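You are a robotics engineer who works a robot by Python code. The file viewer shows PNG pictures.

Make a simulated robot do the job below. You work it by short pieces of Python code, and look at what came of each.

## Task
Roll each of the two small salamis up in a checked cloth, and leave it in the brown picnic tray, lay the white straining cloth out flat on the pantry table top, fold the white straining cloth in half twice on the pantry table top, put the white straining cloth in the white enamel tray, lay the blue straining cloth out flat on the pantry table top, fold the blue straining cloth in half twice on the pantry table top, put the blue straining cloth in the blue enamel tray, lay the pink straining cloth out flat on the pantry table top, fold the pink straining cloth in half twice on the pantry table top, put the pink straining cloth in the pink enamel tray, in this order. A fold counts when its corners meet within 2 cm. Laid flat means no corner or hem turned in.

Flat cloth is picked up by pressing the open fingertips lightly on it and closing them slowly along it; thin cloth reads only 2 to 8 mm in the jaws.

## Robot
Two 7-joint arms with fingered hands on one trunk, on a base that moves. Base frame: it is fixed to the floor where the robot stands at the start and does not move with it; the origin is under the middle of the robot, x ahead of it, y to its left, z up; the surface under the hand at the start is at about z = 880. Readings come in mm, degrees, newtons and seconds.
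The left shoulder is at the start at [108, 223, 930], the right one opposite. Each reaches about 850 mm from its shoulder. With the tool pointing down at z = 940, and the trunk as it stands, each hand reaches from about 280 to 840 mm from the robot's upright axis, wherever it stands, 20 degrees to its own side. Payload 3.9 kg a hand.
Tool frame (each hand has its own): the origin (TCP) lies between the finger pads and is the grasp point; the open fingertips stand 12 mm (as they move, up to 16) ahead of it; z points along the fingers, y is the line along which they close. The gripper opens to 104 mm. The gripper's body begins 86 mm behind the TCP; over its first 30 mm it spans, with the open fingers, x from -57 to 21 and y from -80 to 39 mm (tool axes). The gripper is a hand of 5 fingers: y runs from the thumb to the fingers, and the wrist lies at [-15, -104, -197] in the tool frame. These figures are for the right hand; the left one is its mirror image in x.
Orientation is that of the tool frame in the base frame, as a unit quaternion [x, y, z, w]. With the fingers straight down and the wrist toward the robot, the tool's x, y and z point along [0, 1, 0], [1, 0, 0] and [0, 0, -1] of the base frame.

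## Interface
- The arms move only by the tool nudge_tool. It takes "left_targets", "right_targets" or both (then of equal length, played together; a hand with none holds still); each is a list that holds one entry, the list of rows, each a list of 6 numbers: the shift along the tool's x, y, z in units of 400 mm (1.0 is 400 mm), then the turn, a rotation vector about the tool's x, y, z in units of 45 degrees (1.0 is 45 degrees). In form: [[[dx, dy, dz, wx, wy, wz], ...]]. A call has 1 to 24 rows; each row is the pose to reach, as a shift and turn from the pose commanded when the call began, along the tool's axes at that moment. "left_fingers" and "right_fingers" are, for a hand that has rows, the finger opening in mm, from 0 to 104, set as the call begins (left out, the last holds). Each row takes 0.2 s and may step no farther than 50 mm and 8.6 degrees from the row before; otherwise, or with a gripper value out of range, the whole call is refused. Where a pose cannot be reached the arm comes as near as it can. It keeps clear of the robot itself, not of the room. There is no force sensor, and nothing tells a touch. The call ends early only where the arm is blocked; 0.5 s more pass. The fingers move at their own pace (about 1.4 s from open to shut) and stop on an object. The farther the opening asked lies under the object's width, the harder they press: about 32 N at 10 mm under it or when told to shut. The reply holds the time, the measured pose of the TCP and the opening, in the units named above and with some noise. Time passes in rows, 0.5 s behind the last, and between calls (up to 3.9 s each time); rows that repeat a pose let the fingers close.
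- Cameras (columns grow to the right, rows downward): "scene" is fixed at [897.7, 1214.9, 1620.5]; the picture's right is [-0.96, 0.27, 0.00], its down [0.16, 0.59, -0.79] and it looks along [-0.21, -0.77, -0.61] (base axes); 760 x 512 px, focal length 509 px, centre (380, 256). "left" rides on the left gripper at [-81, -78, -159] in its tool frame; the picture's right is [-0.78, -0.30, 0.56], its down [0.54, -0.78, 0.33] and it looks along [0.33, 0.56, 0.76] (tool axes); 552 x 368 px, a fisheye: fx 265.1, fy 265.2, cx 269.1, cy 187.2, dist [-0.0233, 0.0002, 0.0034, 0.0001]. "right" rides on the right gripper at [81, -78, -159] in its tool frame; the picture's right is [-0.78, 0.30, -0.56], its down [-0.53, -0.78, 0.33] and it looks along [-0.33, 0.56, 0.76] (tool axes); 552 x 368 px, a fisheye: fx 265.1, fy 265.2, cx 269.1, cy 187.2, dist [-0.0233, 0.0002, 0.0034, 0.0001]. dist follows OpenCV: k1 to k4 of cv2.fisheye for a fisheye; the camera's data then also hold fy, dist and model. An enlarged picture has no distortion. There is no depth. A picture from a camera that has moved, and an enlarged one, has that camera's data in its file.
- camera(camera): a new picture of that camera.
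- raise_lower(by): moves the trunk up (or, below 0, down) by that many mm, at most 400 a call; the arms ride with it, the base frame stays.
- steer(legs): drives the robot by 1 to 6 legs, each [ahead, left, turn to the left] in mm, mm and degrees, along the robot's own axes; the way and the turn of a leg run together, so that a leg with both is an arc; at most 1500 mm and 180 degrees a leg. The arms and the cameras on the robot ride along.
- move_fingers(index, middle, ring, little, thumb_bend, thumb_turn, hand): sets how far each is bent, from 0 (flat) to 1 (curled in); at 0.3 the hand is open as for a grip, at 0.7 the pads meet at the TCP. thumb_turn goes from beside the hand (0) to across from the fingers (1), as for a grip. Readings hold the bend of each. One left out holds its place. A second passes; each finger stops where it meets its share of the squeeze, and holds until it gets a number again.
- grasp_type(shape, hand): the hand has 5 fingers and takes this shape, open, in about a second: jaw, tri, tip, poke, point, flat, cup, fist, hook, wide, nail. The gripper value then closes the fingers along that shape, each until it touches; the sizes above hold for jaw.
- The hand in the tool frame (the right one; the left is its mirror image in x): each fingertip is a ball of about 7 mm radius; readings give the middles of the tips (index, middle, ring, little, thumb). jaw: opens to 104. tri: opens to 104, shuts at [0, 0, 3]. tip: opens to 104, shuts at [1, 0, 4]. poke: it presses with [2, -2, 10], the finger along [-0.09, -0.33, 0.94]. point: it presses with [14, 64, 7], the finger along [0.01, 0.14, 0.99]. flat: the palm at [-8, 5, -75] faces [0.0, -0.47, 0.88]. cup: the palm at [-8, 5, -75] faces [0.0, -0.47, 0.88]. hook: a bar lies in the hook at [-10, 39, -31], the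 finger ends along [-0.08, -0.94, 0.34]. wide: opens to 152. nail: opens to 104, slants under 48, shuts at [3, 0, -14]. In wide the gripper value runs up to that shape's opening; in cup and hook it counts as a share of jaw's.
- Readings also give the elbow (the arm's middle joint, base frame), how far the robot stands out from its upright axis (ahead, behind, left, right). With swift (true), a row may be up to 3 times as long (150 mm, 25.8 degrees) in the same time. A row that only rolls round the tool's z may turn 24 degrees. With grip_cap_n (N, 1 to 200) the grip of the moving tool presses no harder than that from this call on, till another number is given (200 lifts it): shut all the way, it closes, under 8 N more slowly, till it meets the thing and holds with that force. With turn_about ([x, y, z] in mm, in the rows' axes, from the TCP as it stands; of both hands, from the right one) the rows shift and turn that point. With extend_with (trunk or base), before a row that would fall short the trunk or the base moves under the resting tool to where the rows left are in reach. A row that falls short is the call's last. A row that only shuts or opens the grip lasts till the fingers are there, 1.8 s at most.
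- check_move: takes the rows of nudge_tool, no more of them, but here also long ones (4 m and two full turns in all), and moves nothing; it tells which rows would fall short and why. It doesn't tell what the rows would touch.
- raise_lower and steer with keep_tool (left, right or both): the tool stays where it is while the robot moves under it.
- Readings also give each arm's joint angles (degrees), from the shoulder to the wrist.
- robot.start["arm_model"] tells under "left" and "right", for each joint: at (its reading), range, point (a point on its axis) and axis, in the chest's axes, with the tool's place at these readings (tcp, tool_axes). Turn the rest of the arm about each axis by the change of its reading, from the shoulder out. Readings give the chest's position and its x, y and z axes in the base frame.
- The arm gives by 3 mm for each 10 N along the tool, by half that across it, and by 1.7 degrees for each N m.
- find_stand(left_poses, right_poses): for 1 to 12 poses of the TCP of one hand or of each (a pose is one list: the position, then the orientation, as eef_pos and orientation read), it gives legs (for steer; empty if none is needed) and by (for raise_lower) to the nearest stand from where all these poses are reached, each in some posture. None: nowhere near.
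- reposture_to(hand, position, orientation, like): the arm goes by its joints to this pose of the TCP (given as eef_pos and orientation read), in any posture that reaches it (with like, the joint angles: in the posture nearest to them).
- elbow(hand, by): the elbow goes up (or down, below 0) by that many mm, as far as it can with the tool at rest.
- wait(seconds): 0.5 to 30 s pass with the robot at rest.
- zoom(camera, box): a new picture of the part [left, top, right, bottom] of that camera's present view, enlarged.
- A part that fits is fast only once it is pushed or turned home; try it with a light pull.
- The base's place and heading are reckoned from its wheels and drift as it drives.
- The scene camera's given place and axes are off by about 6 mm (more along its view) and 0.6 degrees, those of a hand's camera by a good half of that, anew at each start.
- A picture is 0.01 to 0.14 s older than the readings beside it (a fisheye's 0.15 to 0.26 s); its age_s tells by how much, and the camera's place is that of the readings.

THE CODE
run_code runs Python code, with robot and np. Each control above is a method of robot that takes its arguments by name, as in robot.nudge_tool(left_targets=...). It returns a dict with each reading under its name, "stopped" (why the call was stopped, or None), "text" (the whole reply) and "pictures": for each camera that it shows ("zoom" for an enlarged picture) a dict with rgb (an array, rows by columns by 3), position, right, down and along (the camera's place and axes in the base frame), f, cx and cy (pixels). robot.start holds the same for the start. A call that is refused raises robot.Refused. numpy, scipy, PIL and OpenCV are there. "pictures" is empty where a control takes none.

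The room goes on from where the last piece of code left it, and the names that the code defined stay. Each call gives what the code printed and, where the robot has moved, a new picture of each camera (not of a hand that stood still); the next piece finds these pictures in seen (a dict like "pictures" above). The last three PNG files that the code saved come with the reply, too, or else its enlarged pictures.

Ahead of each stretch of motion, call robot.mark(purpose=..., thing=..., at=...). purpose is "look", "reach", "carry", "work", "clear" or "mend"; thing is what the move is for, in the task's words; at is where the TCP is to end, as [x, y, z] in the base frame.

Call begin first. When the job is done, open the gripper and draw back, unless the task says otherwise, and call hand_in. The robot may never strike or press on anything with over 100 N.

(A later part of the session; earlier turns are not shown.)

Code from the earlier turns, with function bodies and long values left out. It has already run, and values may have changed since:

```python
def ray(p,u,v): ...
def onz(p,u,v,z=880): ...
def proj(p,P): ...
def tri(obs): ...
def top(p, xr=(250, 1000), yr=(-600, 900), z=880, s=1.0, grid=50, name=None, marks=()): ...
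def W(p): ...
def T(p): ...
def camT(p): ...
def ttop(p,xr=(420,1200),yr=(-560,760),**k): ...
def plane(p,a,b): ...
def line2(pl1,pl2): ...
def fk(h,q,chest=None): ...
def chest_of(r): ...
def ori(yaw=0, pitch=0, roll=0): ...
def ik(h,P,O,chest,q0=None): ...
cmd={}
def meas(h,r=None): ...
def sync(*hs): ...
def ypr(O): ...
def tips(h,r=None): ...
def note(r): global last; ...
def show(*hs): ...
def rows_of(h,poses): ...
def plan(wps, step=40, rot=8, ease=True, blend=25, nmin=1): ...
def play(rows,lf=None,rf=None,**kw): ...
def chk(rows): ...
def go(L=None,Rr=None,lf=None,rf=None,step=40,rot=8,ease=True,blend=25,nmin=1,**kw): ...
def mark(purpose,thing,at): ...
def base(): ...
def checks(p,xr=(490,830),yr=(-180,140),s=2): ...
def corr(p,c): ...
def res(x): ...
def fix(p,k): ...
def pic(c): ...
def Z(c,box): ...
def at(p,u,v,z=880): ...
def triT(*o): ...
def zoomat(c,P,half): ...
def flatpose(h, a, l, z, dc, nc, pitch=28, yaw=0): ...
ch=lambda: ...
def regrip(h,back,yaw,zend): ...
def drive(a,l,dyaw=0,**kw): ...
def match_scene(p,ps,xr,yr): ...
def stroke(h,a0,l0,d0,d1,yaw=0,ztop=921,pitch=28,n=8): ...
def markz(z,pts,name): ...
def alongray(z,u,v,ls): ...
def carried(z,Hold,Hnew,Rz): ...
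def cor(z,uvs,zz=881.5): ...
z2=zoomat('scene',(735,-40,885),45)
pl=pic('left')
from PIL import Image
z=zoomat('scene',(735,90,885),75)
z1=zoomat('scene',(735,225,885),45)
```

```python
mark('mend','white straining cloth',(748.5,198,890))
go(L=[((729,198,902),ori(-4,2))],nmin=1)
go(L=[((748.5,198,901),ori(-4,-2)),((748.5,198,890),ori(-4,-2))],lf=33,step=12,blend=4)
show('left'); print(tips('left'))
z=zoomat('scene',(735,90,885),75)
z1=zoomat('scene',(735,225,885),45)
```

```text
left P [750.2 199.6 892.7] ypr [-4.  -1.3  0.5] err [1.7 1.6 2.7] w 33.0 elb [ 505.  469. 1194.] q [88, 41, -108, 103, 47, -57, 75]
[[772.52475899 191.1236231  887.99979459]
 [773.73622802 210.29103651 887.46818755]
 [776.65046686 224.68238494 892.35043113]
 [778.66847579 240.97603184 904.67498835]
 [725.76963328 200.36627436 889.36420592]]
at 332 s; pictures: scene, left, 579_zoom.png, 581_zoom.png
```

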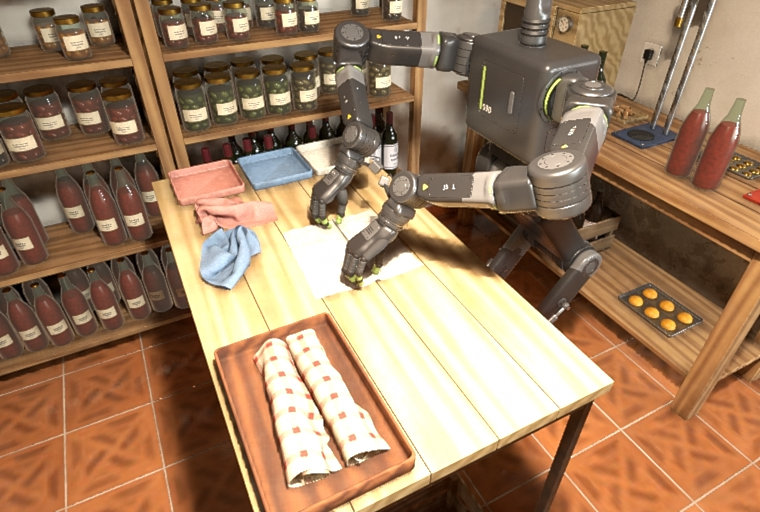

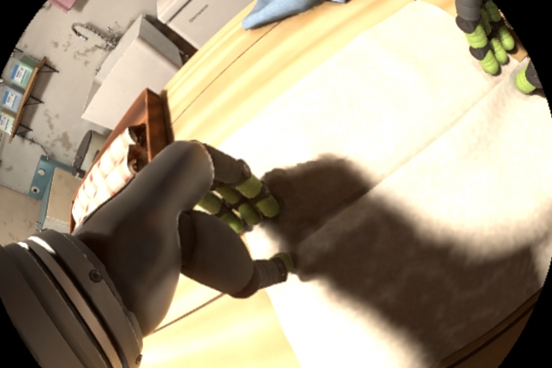

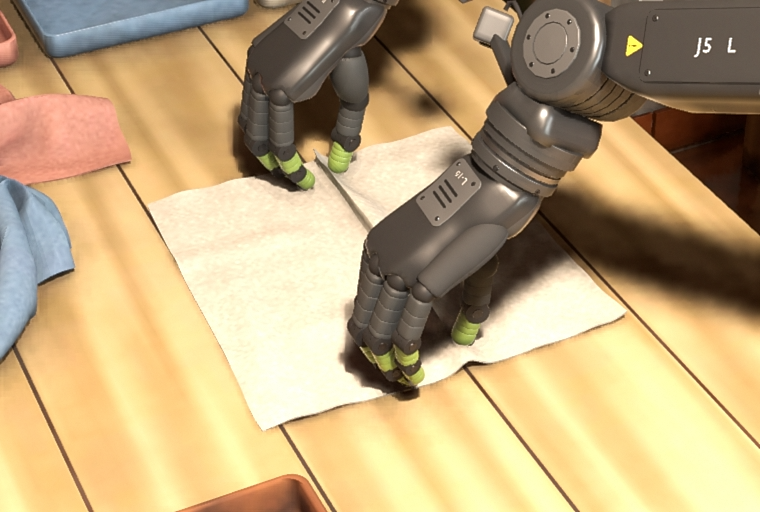

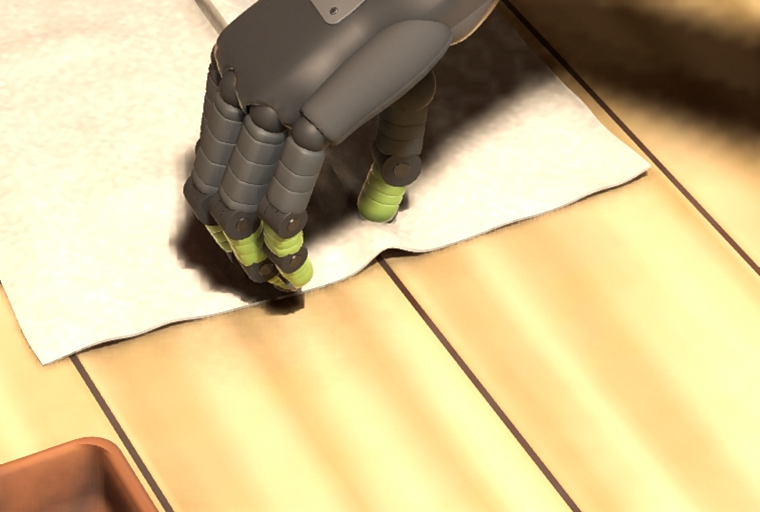

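```python
mark('work','white straining cloth',(748.5,198,890))
go(L=[((748.5,198,890),ori(-4,-2))],Rr=[((738,-24,890.3),ori(4,-4))],lf=0,rf=0,nmin=4,grip_cap_n=13)
show('left','right')
z=zoomat('scene',(735,90,885),75)
z1=zoomat('scene',(735,225,885),45)
z2=zoomat('scene',(735,-40,885),45)
```

```text
left P [750.2 199.8 892.4] ypr [-4.  -1.3  0.5] err [1.7 1.8 2.4] w 5.7 elb [ 505.  469. 1194.] q [88, 41, -108, 103, 47, -57, 75]
right P [736.6 -26.3 894.5] ypr [ 4.7 -4.1 -0.4] err [-1.4 -2.3  4.2] w 0.0 elb [ 552. -294. 1248.] q [100, 23, -122, 99, 55, -54, 90]
at 334 s; pictures: scene, right, left, 585_zoom.png, 587_zoom.png, 589_zoom.png
```

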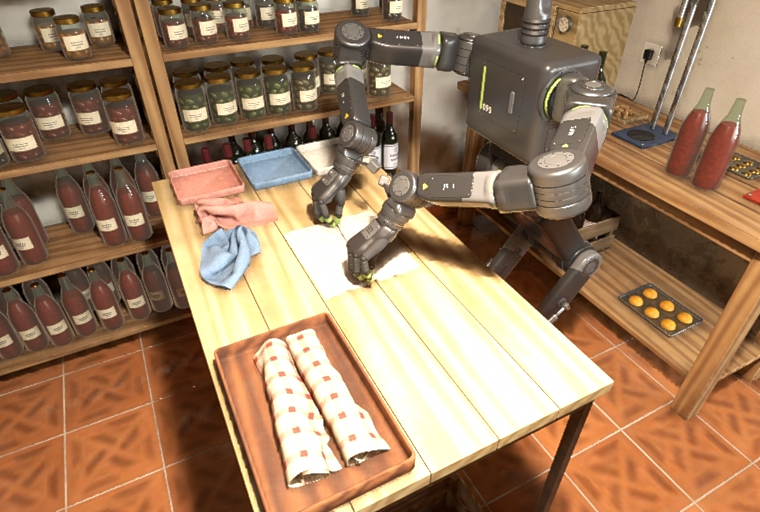

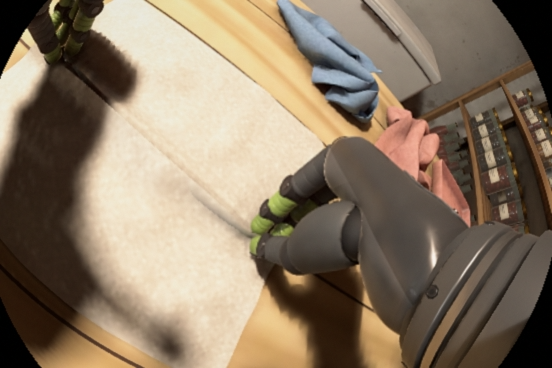

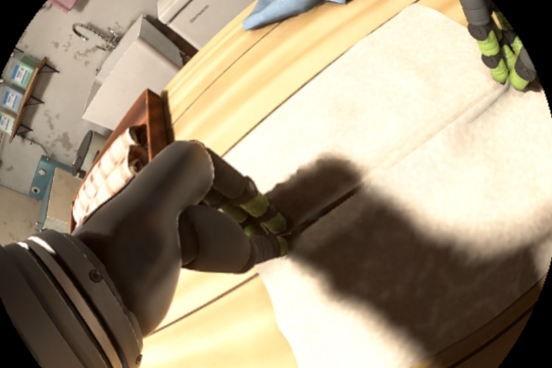

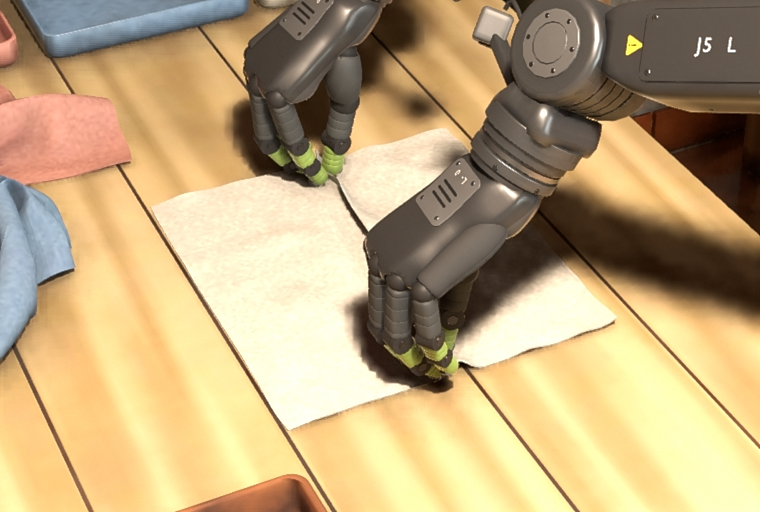

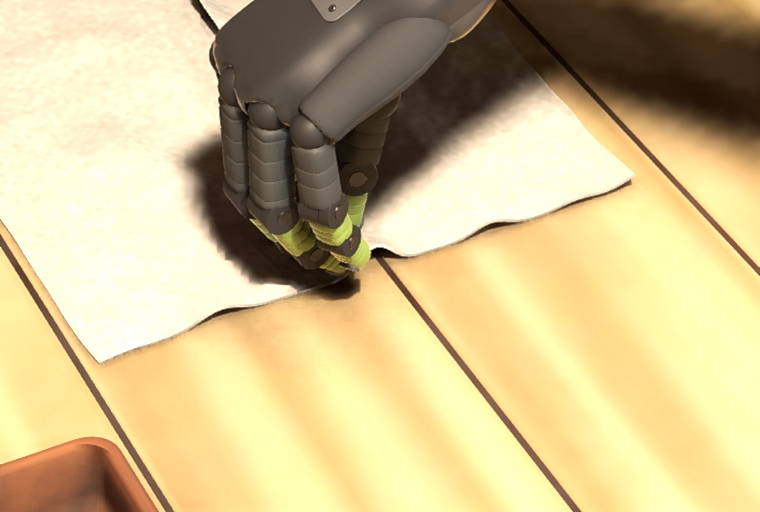

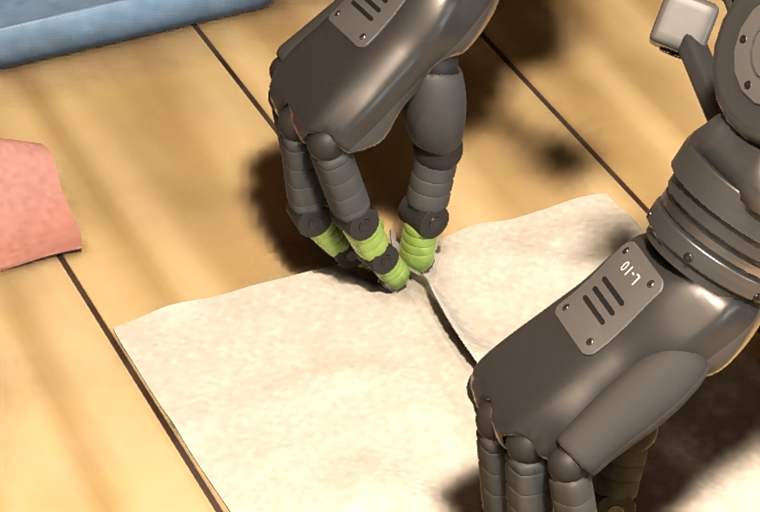

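```python
print(cor(z,[(614,321),(289,429),(152,208),(444,128),(465,366),(338,178)]))
mark('work','white straining cloth',(735,198,940))
go(L=[((746,198,930),ori(-4,0))],Rr=[((737,-24,930),ori(4,0))],step=15)
show('left','right')
z=zoomat('scene',(735,90,905),75)
z1=zoomat('left',(745,198,925),80)
z2=zoomat('right',(737,-24,925),80)
```

```text
[[622.  225. ]
 [859.4 226.9]
 [859.3 -45.2]
 [618.3 -47. ]
 [733.3 221.8]
 [720.8 -19.6]]
left P [746.7 198.2 930.7] ypr [-4.   0.   0.5] err [0.7 0.2 0.7] w 0.0 elb [ 497.  474. 1208.] q [92, 43, -106, 107, 49, -61, 75]
right P [734.7 -23.7 930.7] ypr [ 4.8 -0.3 -0. ] err [-2.3  0.3  0.7] w 0.0 elb [ 543. -306. 1269.] q [104, 25, -121, 105, 53, -57, 93]
at 338 s; pictures: scene, right, left, 593_zoom.png, 595_zoom.png, 597_zoom.png
```

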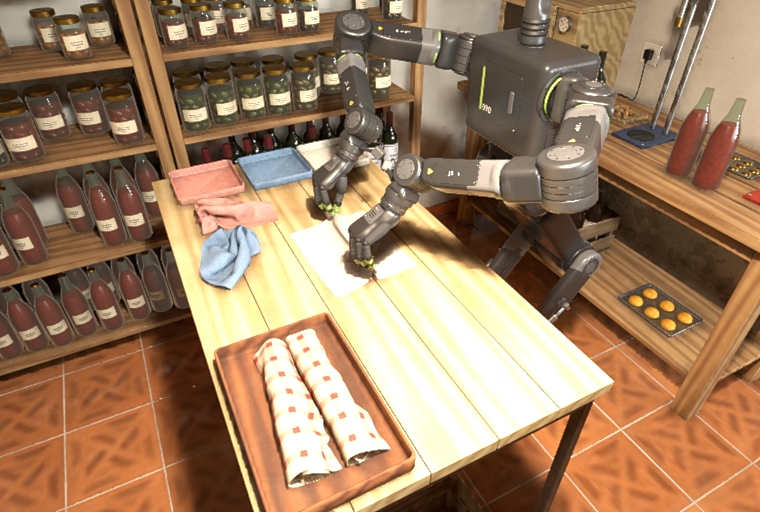

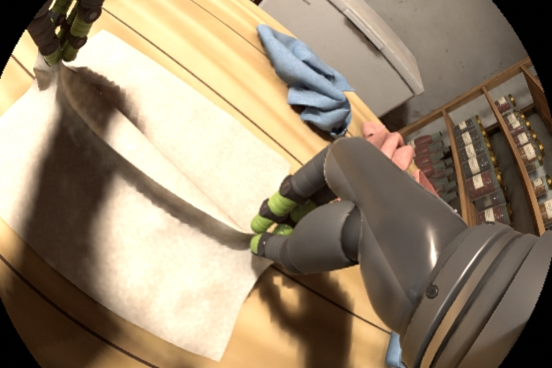

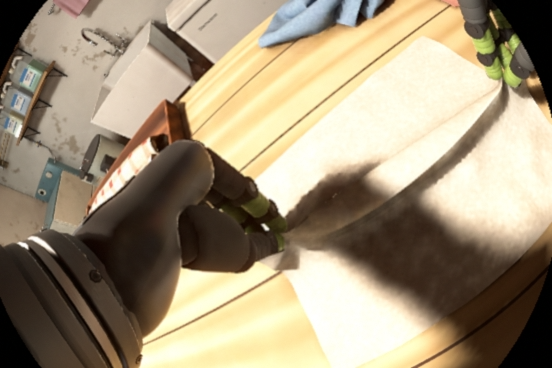

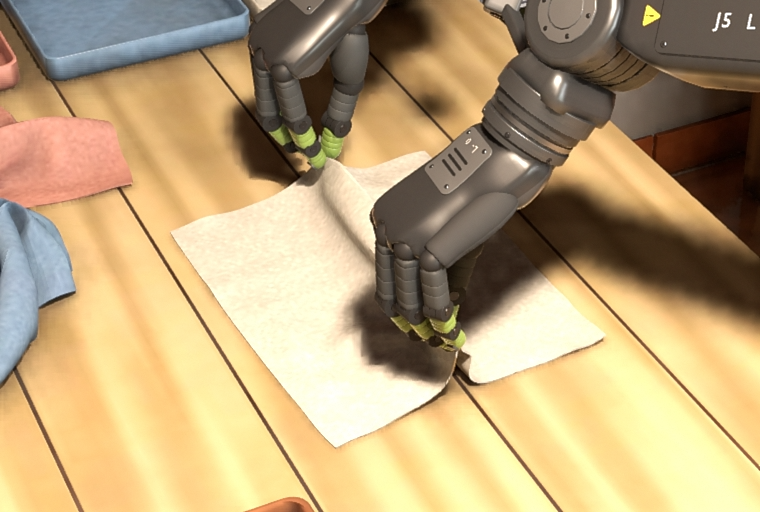

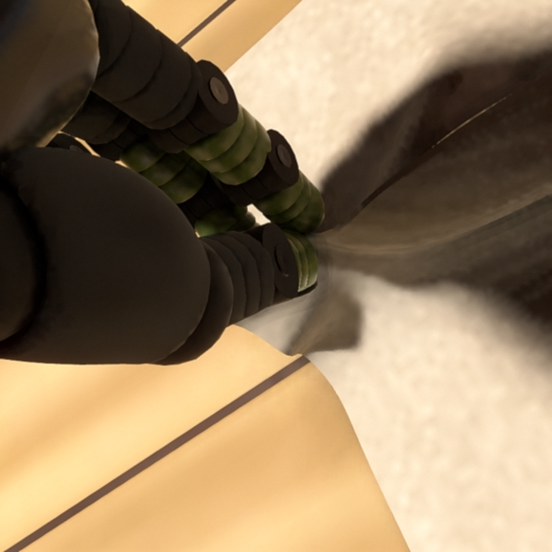

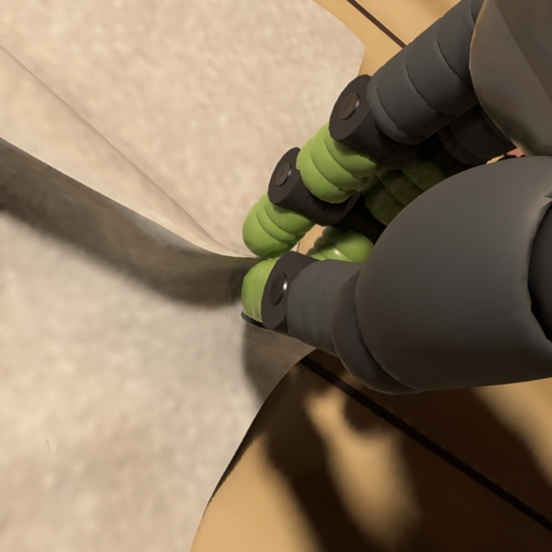

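```python
print(cor(z,[(604,338),(337,446),(171,233),(425,151)]))
print(tips('left')[[0,1,4]].round(1)); print(tips('right')[[0,1,4]].round(1))
pl=pic('left'); pr=pic('right'); ps=pic('scene')
zs=zoomat('scene',(740,210,905),40)
markz(zs,[tips('left')[0],tips('left')[1],tips('left')[4],tips('left')[2]],'m.png')
ttop(pl,xr=(560,920),yr=(-120,300),z=881.5,s=2,name='tl.png')
ttop(pr,xr=(560,920),yr=(-120,300),z=881.5,s=2,name='tr.png')
```

```text
[[625.4 216.1]
 [830.8 235.1]
 [848.3 -36.5]
 [632.4 -54. ]]
[[751.4 191.2 925.3]
 [751.3 209.1 926.2]
 [741.4 198.9 926.4]]
[[738.7 -16.2 926.4]
 [738.7 -35.6 926. ]
 [726.6 -24.6 926.8]]
at 338 s; pictures: m.png, tl.png, tr.png
```

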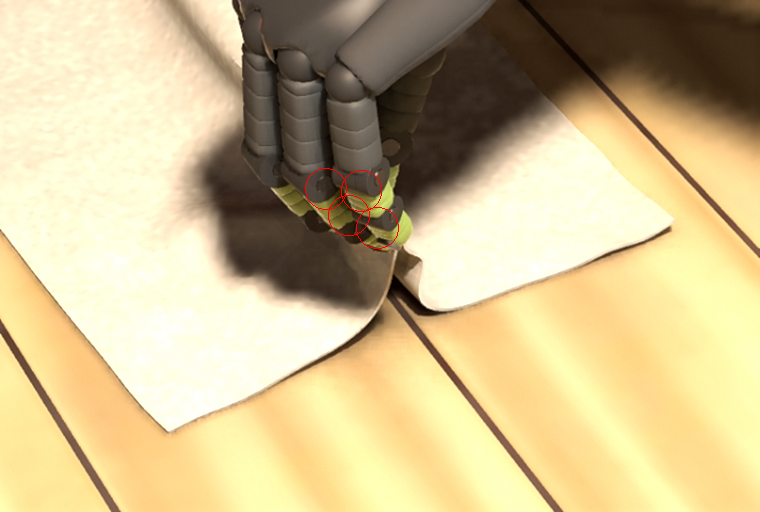

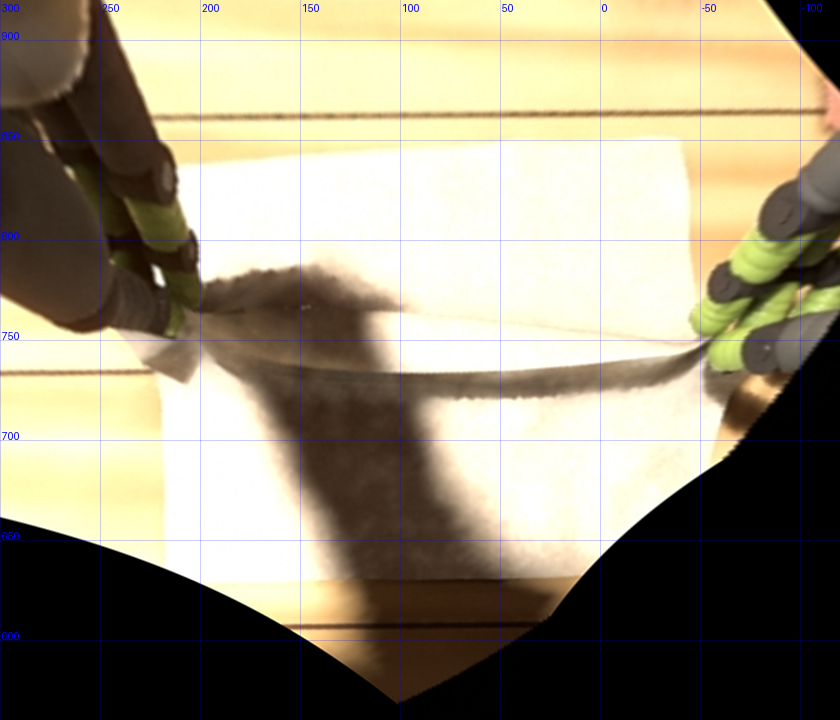

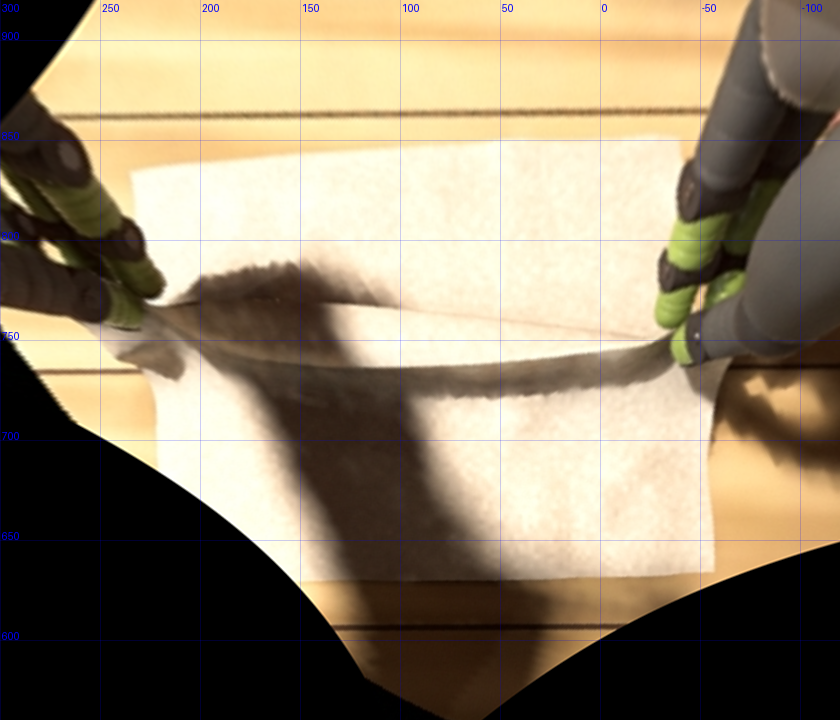

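```python
mark('mend','white straining cloth',(744,199,897))
go(L=[((744,199,896),ori(-4,0))],Rr=[((739,-25,896),ori(4,0))],step=15)
go(L=[((744,199,896),ori(-4,0))],Rr=[((739,-25,896),ori(4,0))],lf=40,rf=40,nmin=2)
mark('reach','white straining cloth',(835,200,935))
go(L=[((748,199,935),ori(-4,0)),((830,200,935),ori(-4,1))],Rr=[((743,-25,935),ori(4,0)),((830,-25,935),ori(4,1))],step=35,blend=20)
show('left','right')
z=zoomat('scene',(735,90,885),75)
ttop(pic('left'),xr=(560,920),yr=(-120,300),z=881.5,s=2,name='tl.png')
ttop(pic('right'),xr=(560,920),yr=(-120,300),z=881.5,s=2,name='tr.png')
Image.fromarray(z['rgb']).save('z.png')
```

```text
left P [831.2 200.4 934.6] ypr [-4.1  1.1  0.3] err [ 1.2  0.4 -0.4] w 38.5 elb [ 523.  439. 1207.] q [92, 35, -105, 87, 56, -53, 63]
right P [827.4 -25.3 934.9] ypr [ 4.9  0.7 -0.2] err [-2.6 -0.3 -0.1] w 38.3 elb [ 556. -272. 1256.] q [101, 19, -121, 82, 63, -48, 77]
at 343 s; pictures: scene, right, left, tl.png, tr.png, z.png
```

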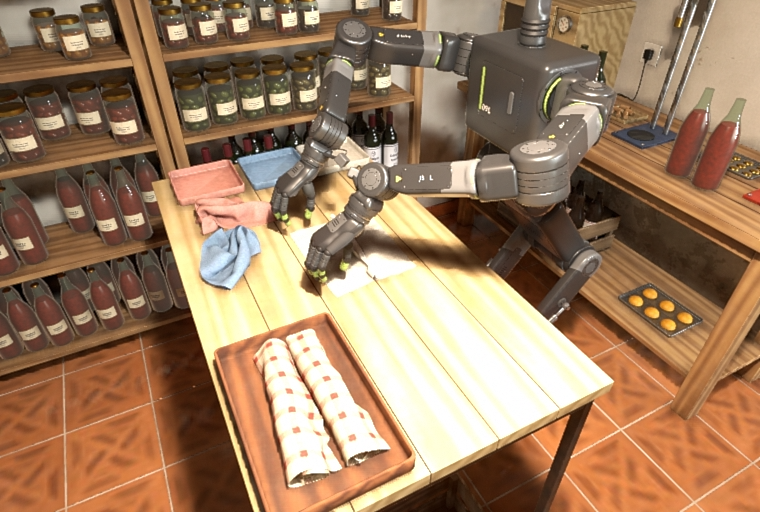

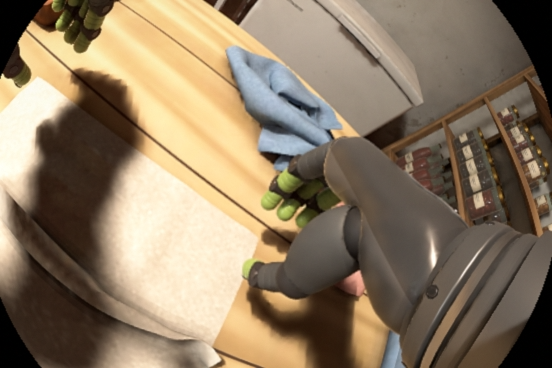

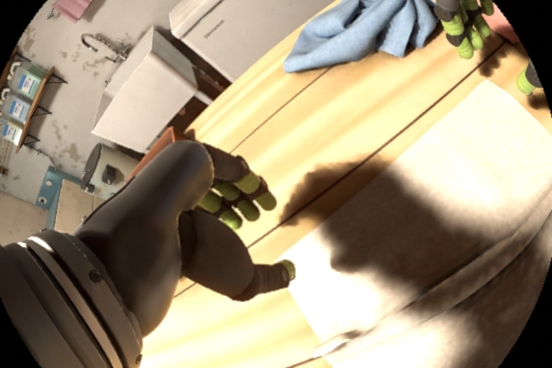

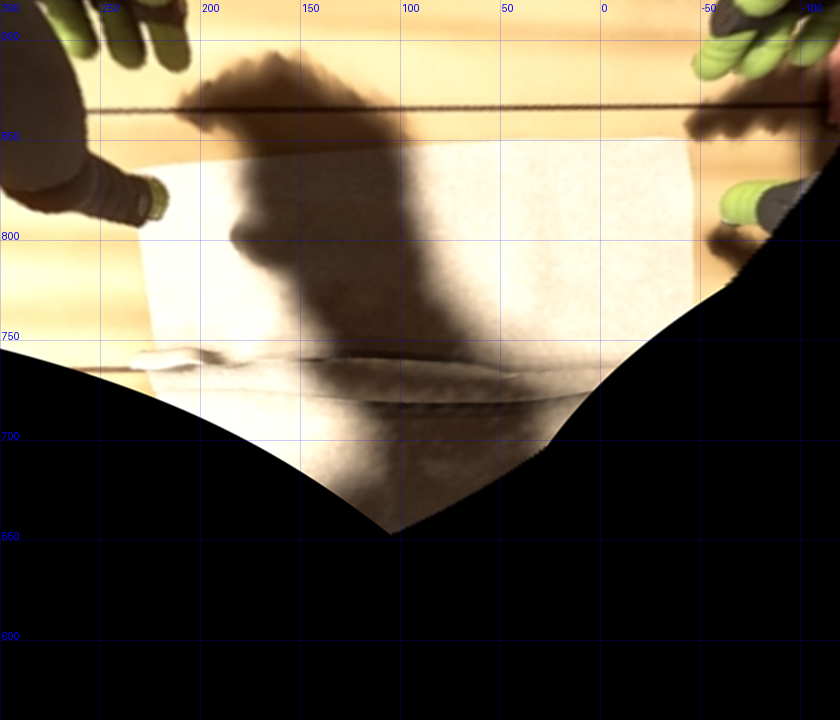

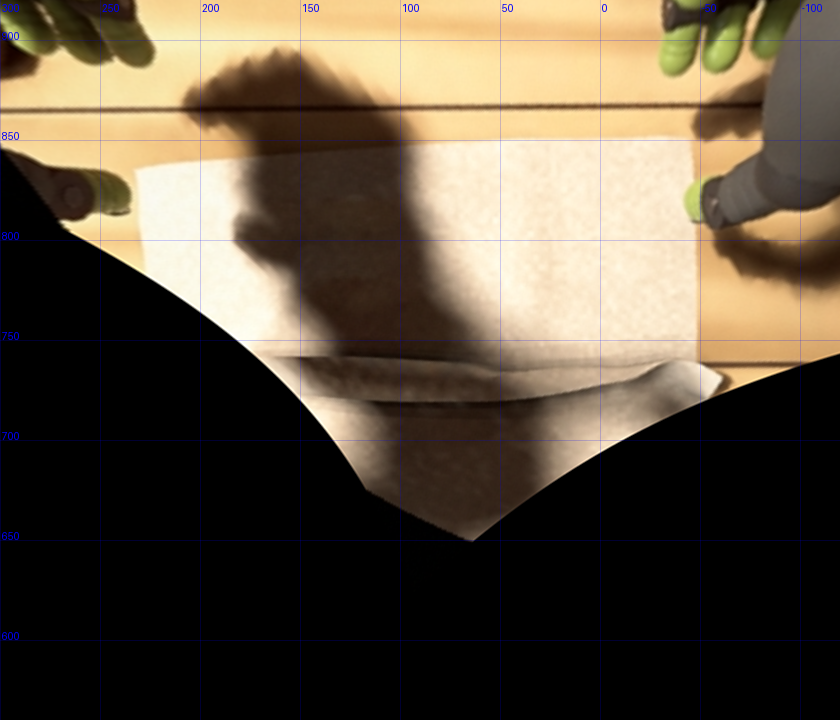

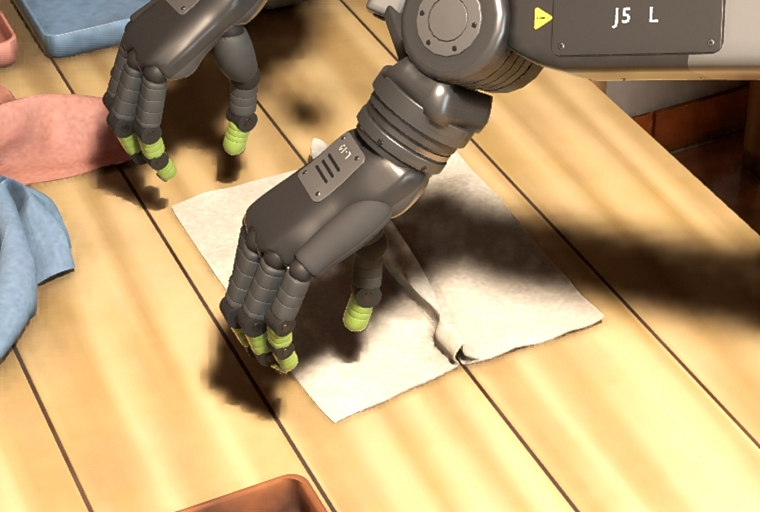

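```python
mark('reach','white straining cloth',(808,205,890))
go(L=[((809,205,905),ori(-1,-1)),((808,205,890),ori(-1,-1))],Rr=[((825,-17,905),ori(4,-1)),((825,-17,890.3),ori(4,-1))],step=18,blend=8)
show('left','right')
print(tips('left')[[0,1,2,4]].round(1)); print(tips('right')[[0,1,2,4]].round(1))
z=zoomat('scene',(800,90,885),75)
z1=zoomat('left',(810,205,885),80)
z2=zoomat('right',(825,-17,885),80)
```

```text
left P [810.4 206.6 892.8] ypr [-1.  -0.3  0.2] err [2.4 1.6 2.8] w 39.2 elb [ 518.  442. 1190.] q [87, 36, -106, 89, 50, -54, 70]
right P [824.3 -16.9 891.8] ypr [ 4.6 -0.9 -0.1] err [-0.7  0.1  1.5] w 38.4 elb [ 568. -258. 1228.] q [96, 16, -121, 79, 61, -47, 78]
[[837.7 200.1 888.9]
 [837.2 216.8 887.7]
 [837.8 233.3 892.8]
 [781.5 207.3 890.2]]
[[850.5  -9.2 888. ]
 [851.6 -25.2 887.8]
 [854.7 -42.6 891.5]
 [796.4 -19.  889.9]]
at 344 s; pictures: scene, right, left, 614_zoom.png, 616_zoom.png, 618_zoom.png
```

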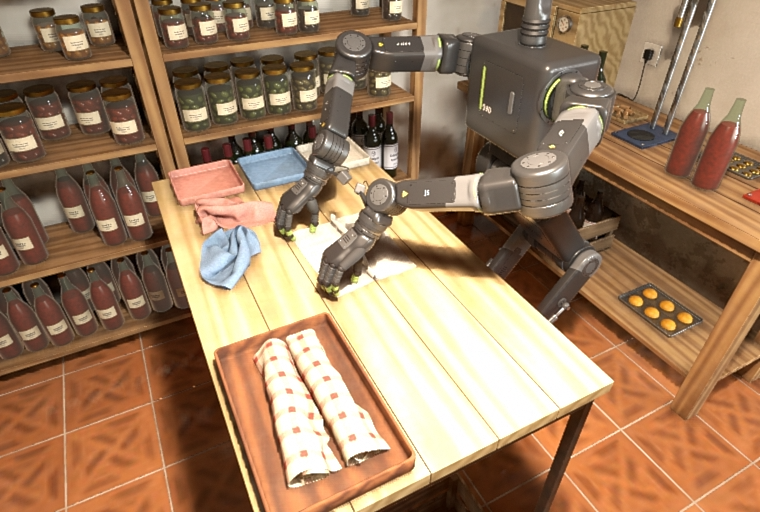

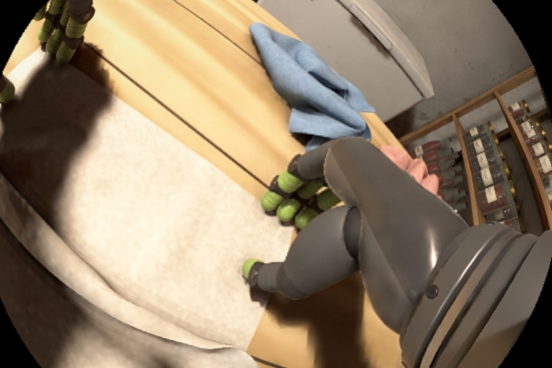

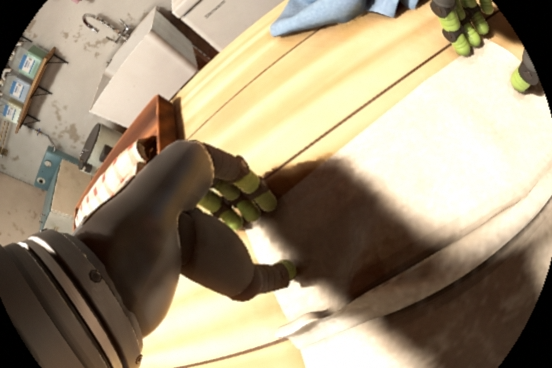

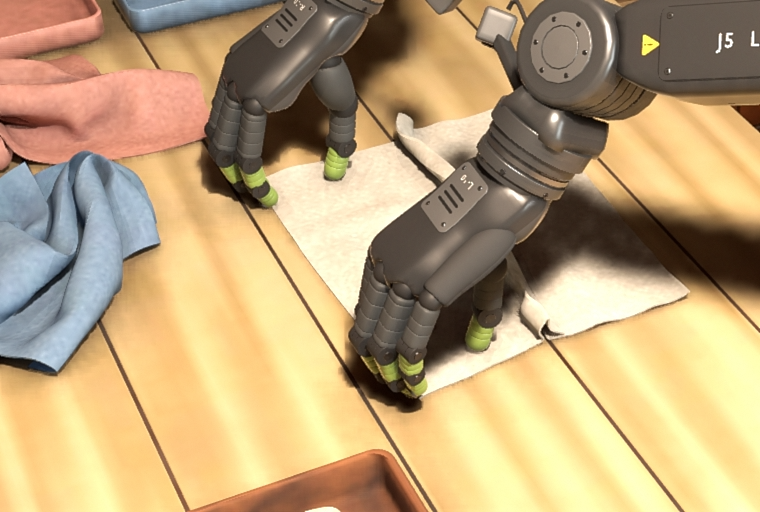

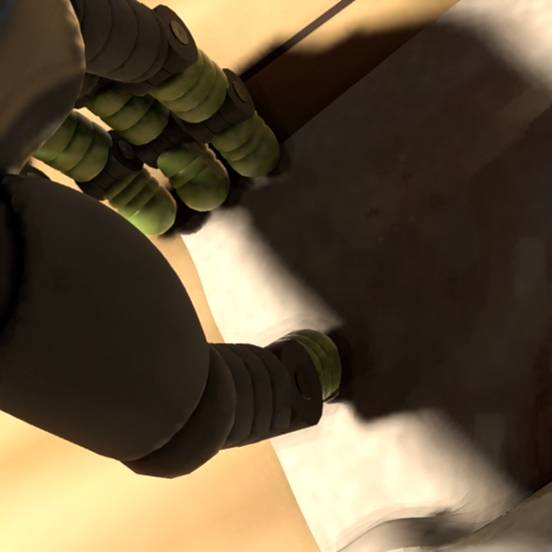

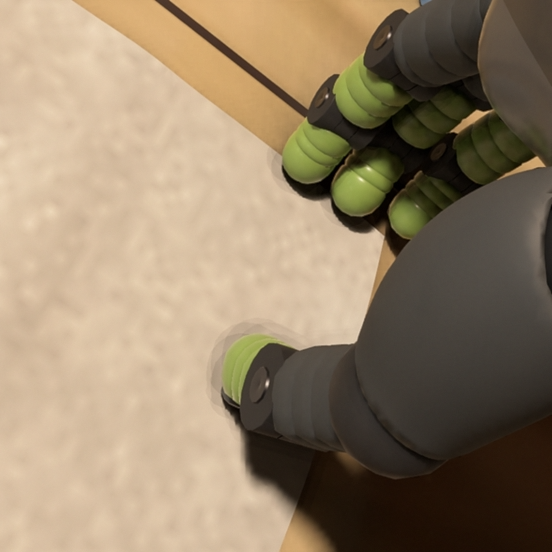

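```python
mark('work','white straining cloth',(808,205,890))
go(L=[cmd['left']],Rr=[cmd['right']],lf=0,rf=0,nmin=5,grip_cap_n=13)
show('left','right')
print(tips('left')[[0,1,2,4]].round(1)); print(tips('right')[[0,1,2,4]].round(1))
z=zoomat('scene',(800,90,885),75)
z1=zoomat('left',(810,205,885),80)
z2=zoomat('right',(825,-17,885),80)
```

```text
left P [811.2 207.5 893.4] ypr [-1.  -0.3  0.2] err [3.2 2.5 3.4] w 0.1 elb [ 518.  442. 1190.] q [87, 36, -106, 89, 51, -54, 70]
right P [825.  -17.6 892.9] ypr [ 4.6 -1.1 -0.1] err [ 0.  -0.6  2.6] w 7.4 elb [ 568. -258. 1228.] q [96, 16, -121, 79, 61, -47, 78]
[[820.3 200.9 888. ]
 [818.1 218.5 889.4]
 [817.4 234.8 892.5]
 [802.9 207.4 889.3]]
[[834.2 -10.3 888.5]
 [835.1 -27.8 890. ]
 [833.7 -44.5 893.1]
 [812.1 -18.9 889.9]]
at 347 s; pictures: scene, right, left, 622_zoom.png, 624_zoom.png, 626_zoom.png
```

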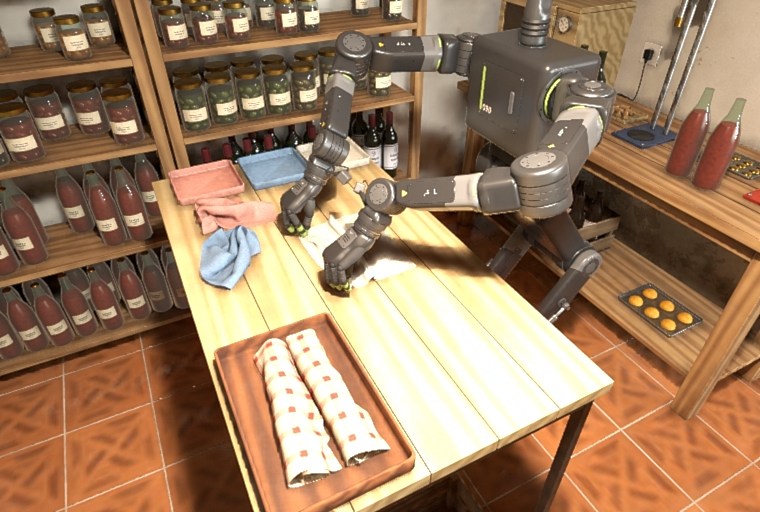

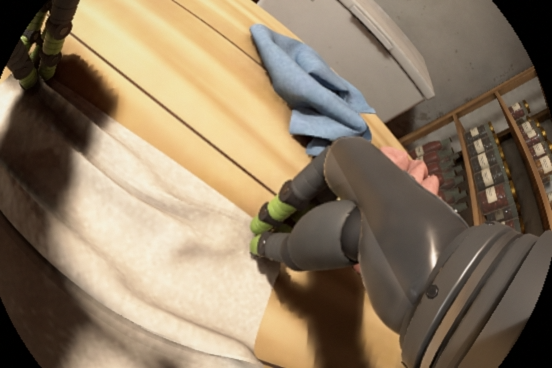

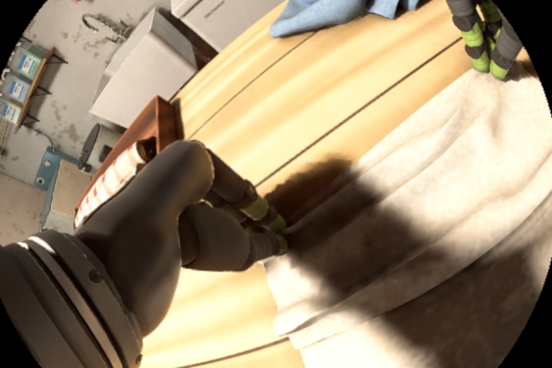

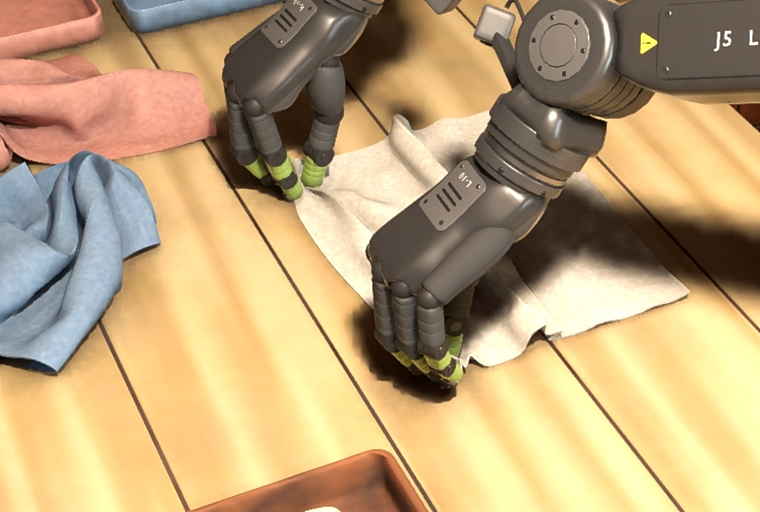

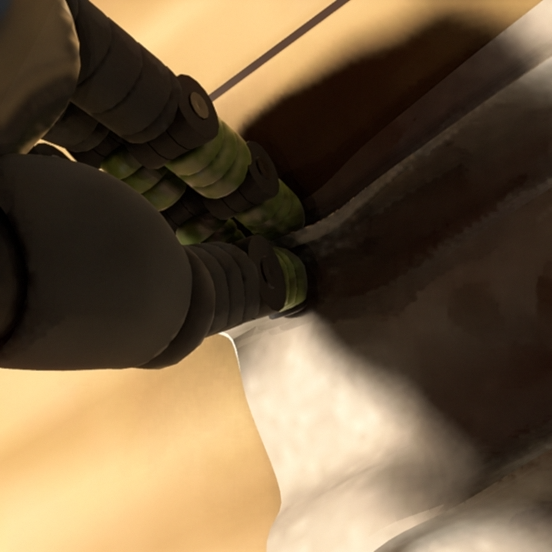

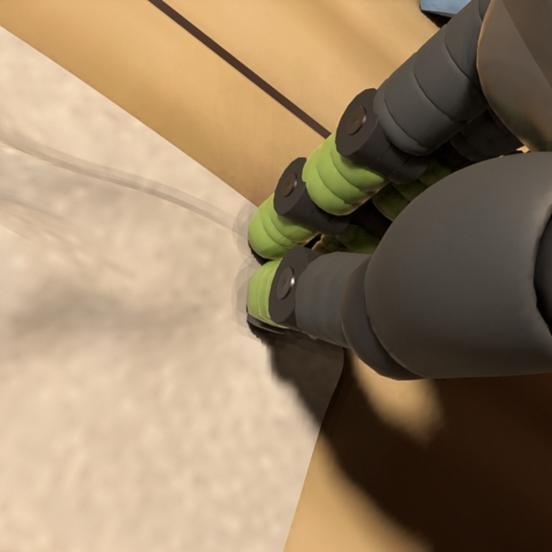

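```python
mark('work','white straining cloth',(812,205,950))
go(L=[((810,205,912),ori(-1,0)),((814,205,950),ori(-1,3))],Rr=[((825,-17,912),ori(4,0)),((822,-17,950),ori(4,3))],step=16,blend=8)
show('left','right')
z=zoomat('scene',(790,90,915),75)
z1=zoomat('left',(814,205,945),80)
z2=zoomat('right',(822,-17,945),80)
```

```text
left P [814.8 205.8 951.6] ypr [-0.9  3.2  0.3] err [0.8 0.8 1.6] w 0.1 elb [ 515.  450. 1213.] q [92, 38, -104, 94, 52, -57, 70]
right P [821.7 -16.9 948.9] ypr [4.7 2.8 0.1] err [-0.3  0.1 -1.1] w 0.0 elb [ 554. -277. 1265.] q [103, 19, -120, 86, 60, -50, 81]
at 350 s; pictures: scene, right, left, 630_zoom.png, 632_zoom.png, 634_zoom.png
```

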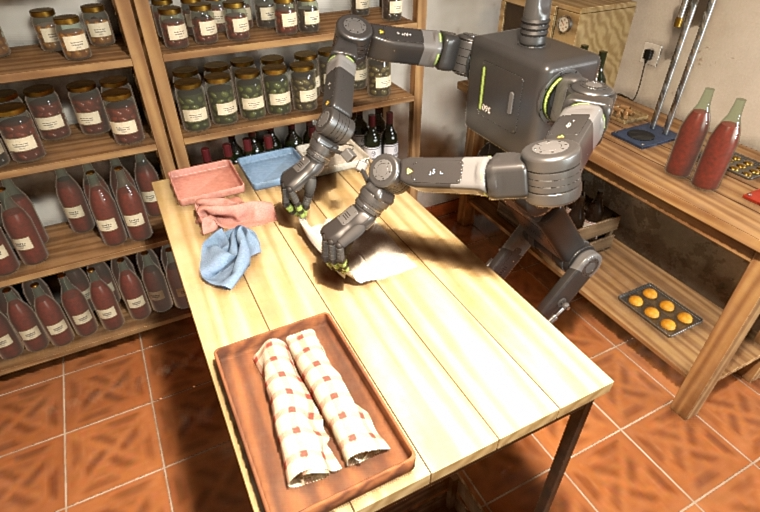

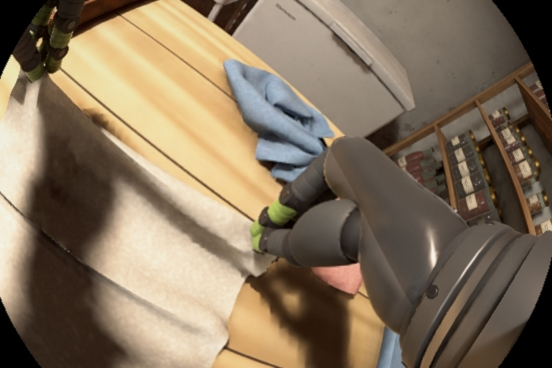

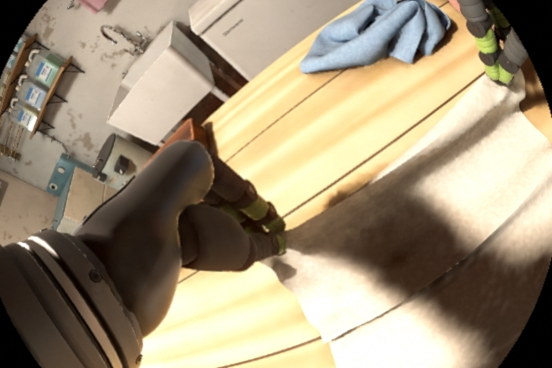

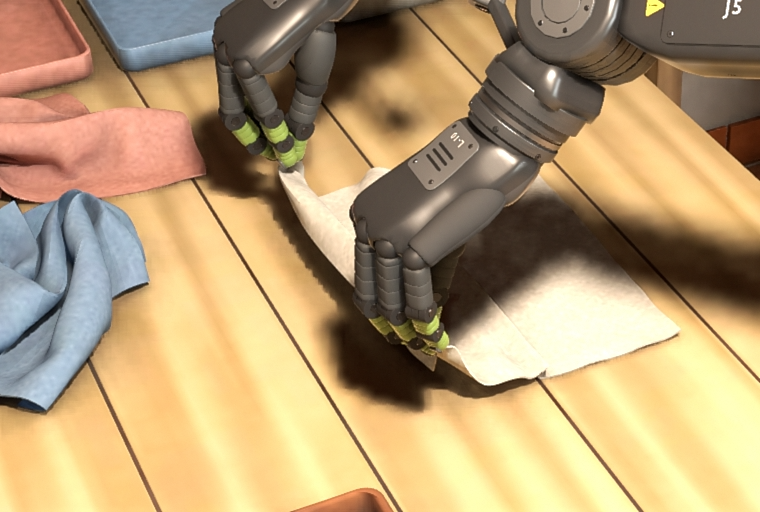

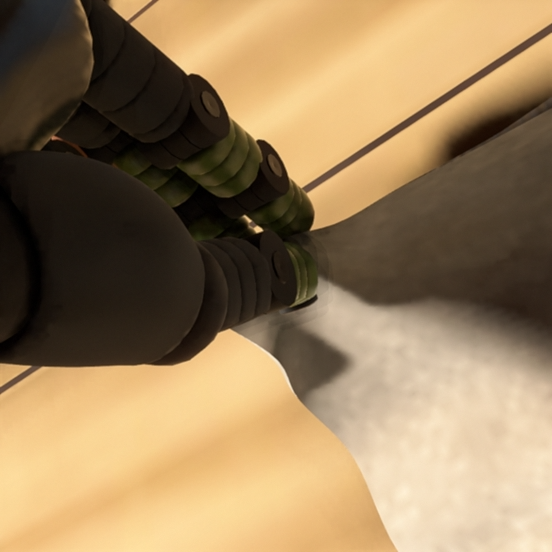

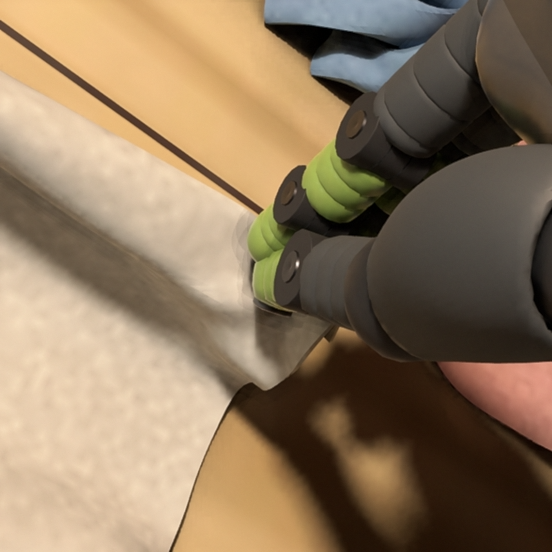

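```python
mark('work','white straining cloth',(735,200,1015))
go(L=[((800,205,1030),ori(-1,3)),((765,203,1040),ori(-2,3)),((735,200,1012),ori(-3,3))],Rr=[((803,-20,1030),ori(4,3)),((767,-22,1040),ori(3,3)),((738,-25,1012),ori(3,3))],step=22,blend=15)
show('left','right')
z=zoomat('scene',(720,90,950),85)
Image.fromarray(z['rgb']).save('z.png')
ttop(pic('left'),xr=(560,920),yr=(-120,300),z=881.5,s=2,name='tl.png')
ttop(pic('right'),xr=(560,920),yr=(-120,300),z=881.5,s=2,name='tr.png')
```

```text
left P [ 735.3  199.4 1010.6] ypr [-2.6  3.3  0.1] err [ 0.3 -0.6 -1.4] w 0.1 elb [ 482.  486. 1247.] q [101, 46, -103, 114, 54, -67, 75]
right P [ 736.4  -26.6 1011.4] ypr [ 3.7  2.8 -0. ] err [-1.6 -1.6 -0.6] w 0.0 elb [ 527. -316. 1312.] q [113, 27, -118, 109, 60, -61, 90]
at 354 s; pictures: scene, right, left, z.png, tl.png, tr.png
```

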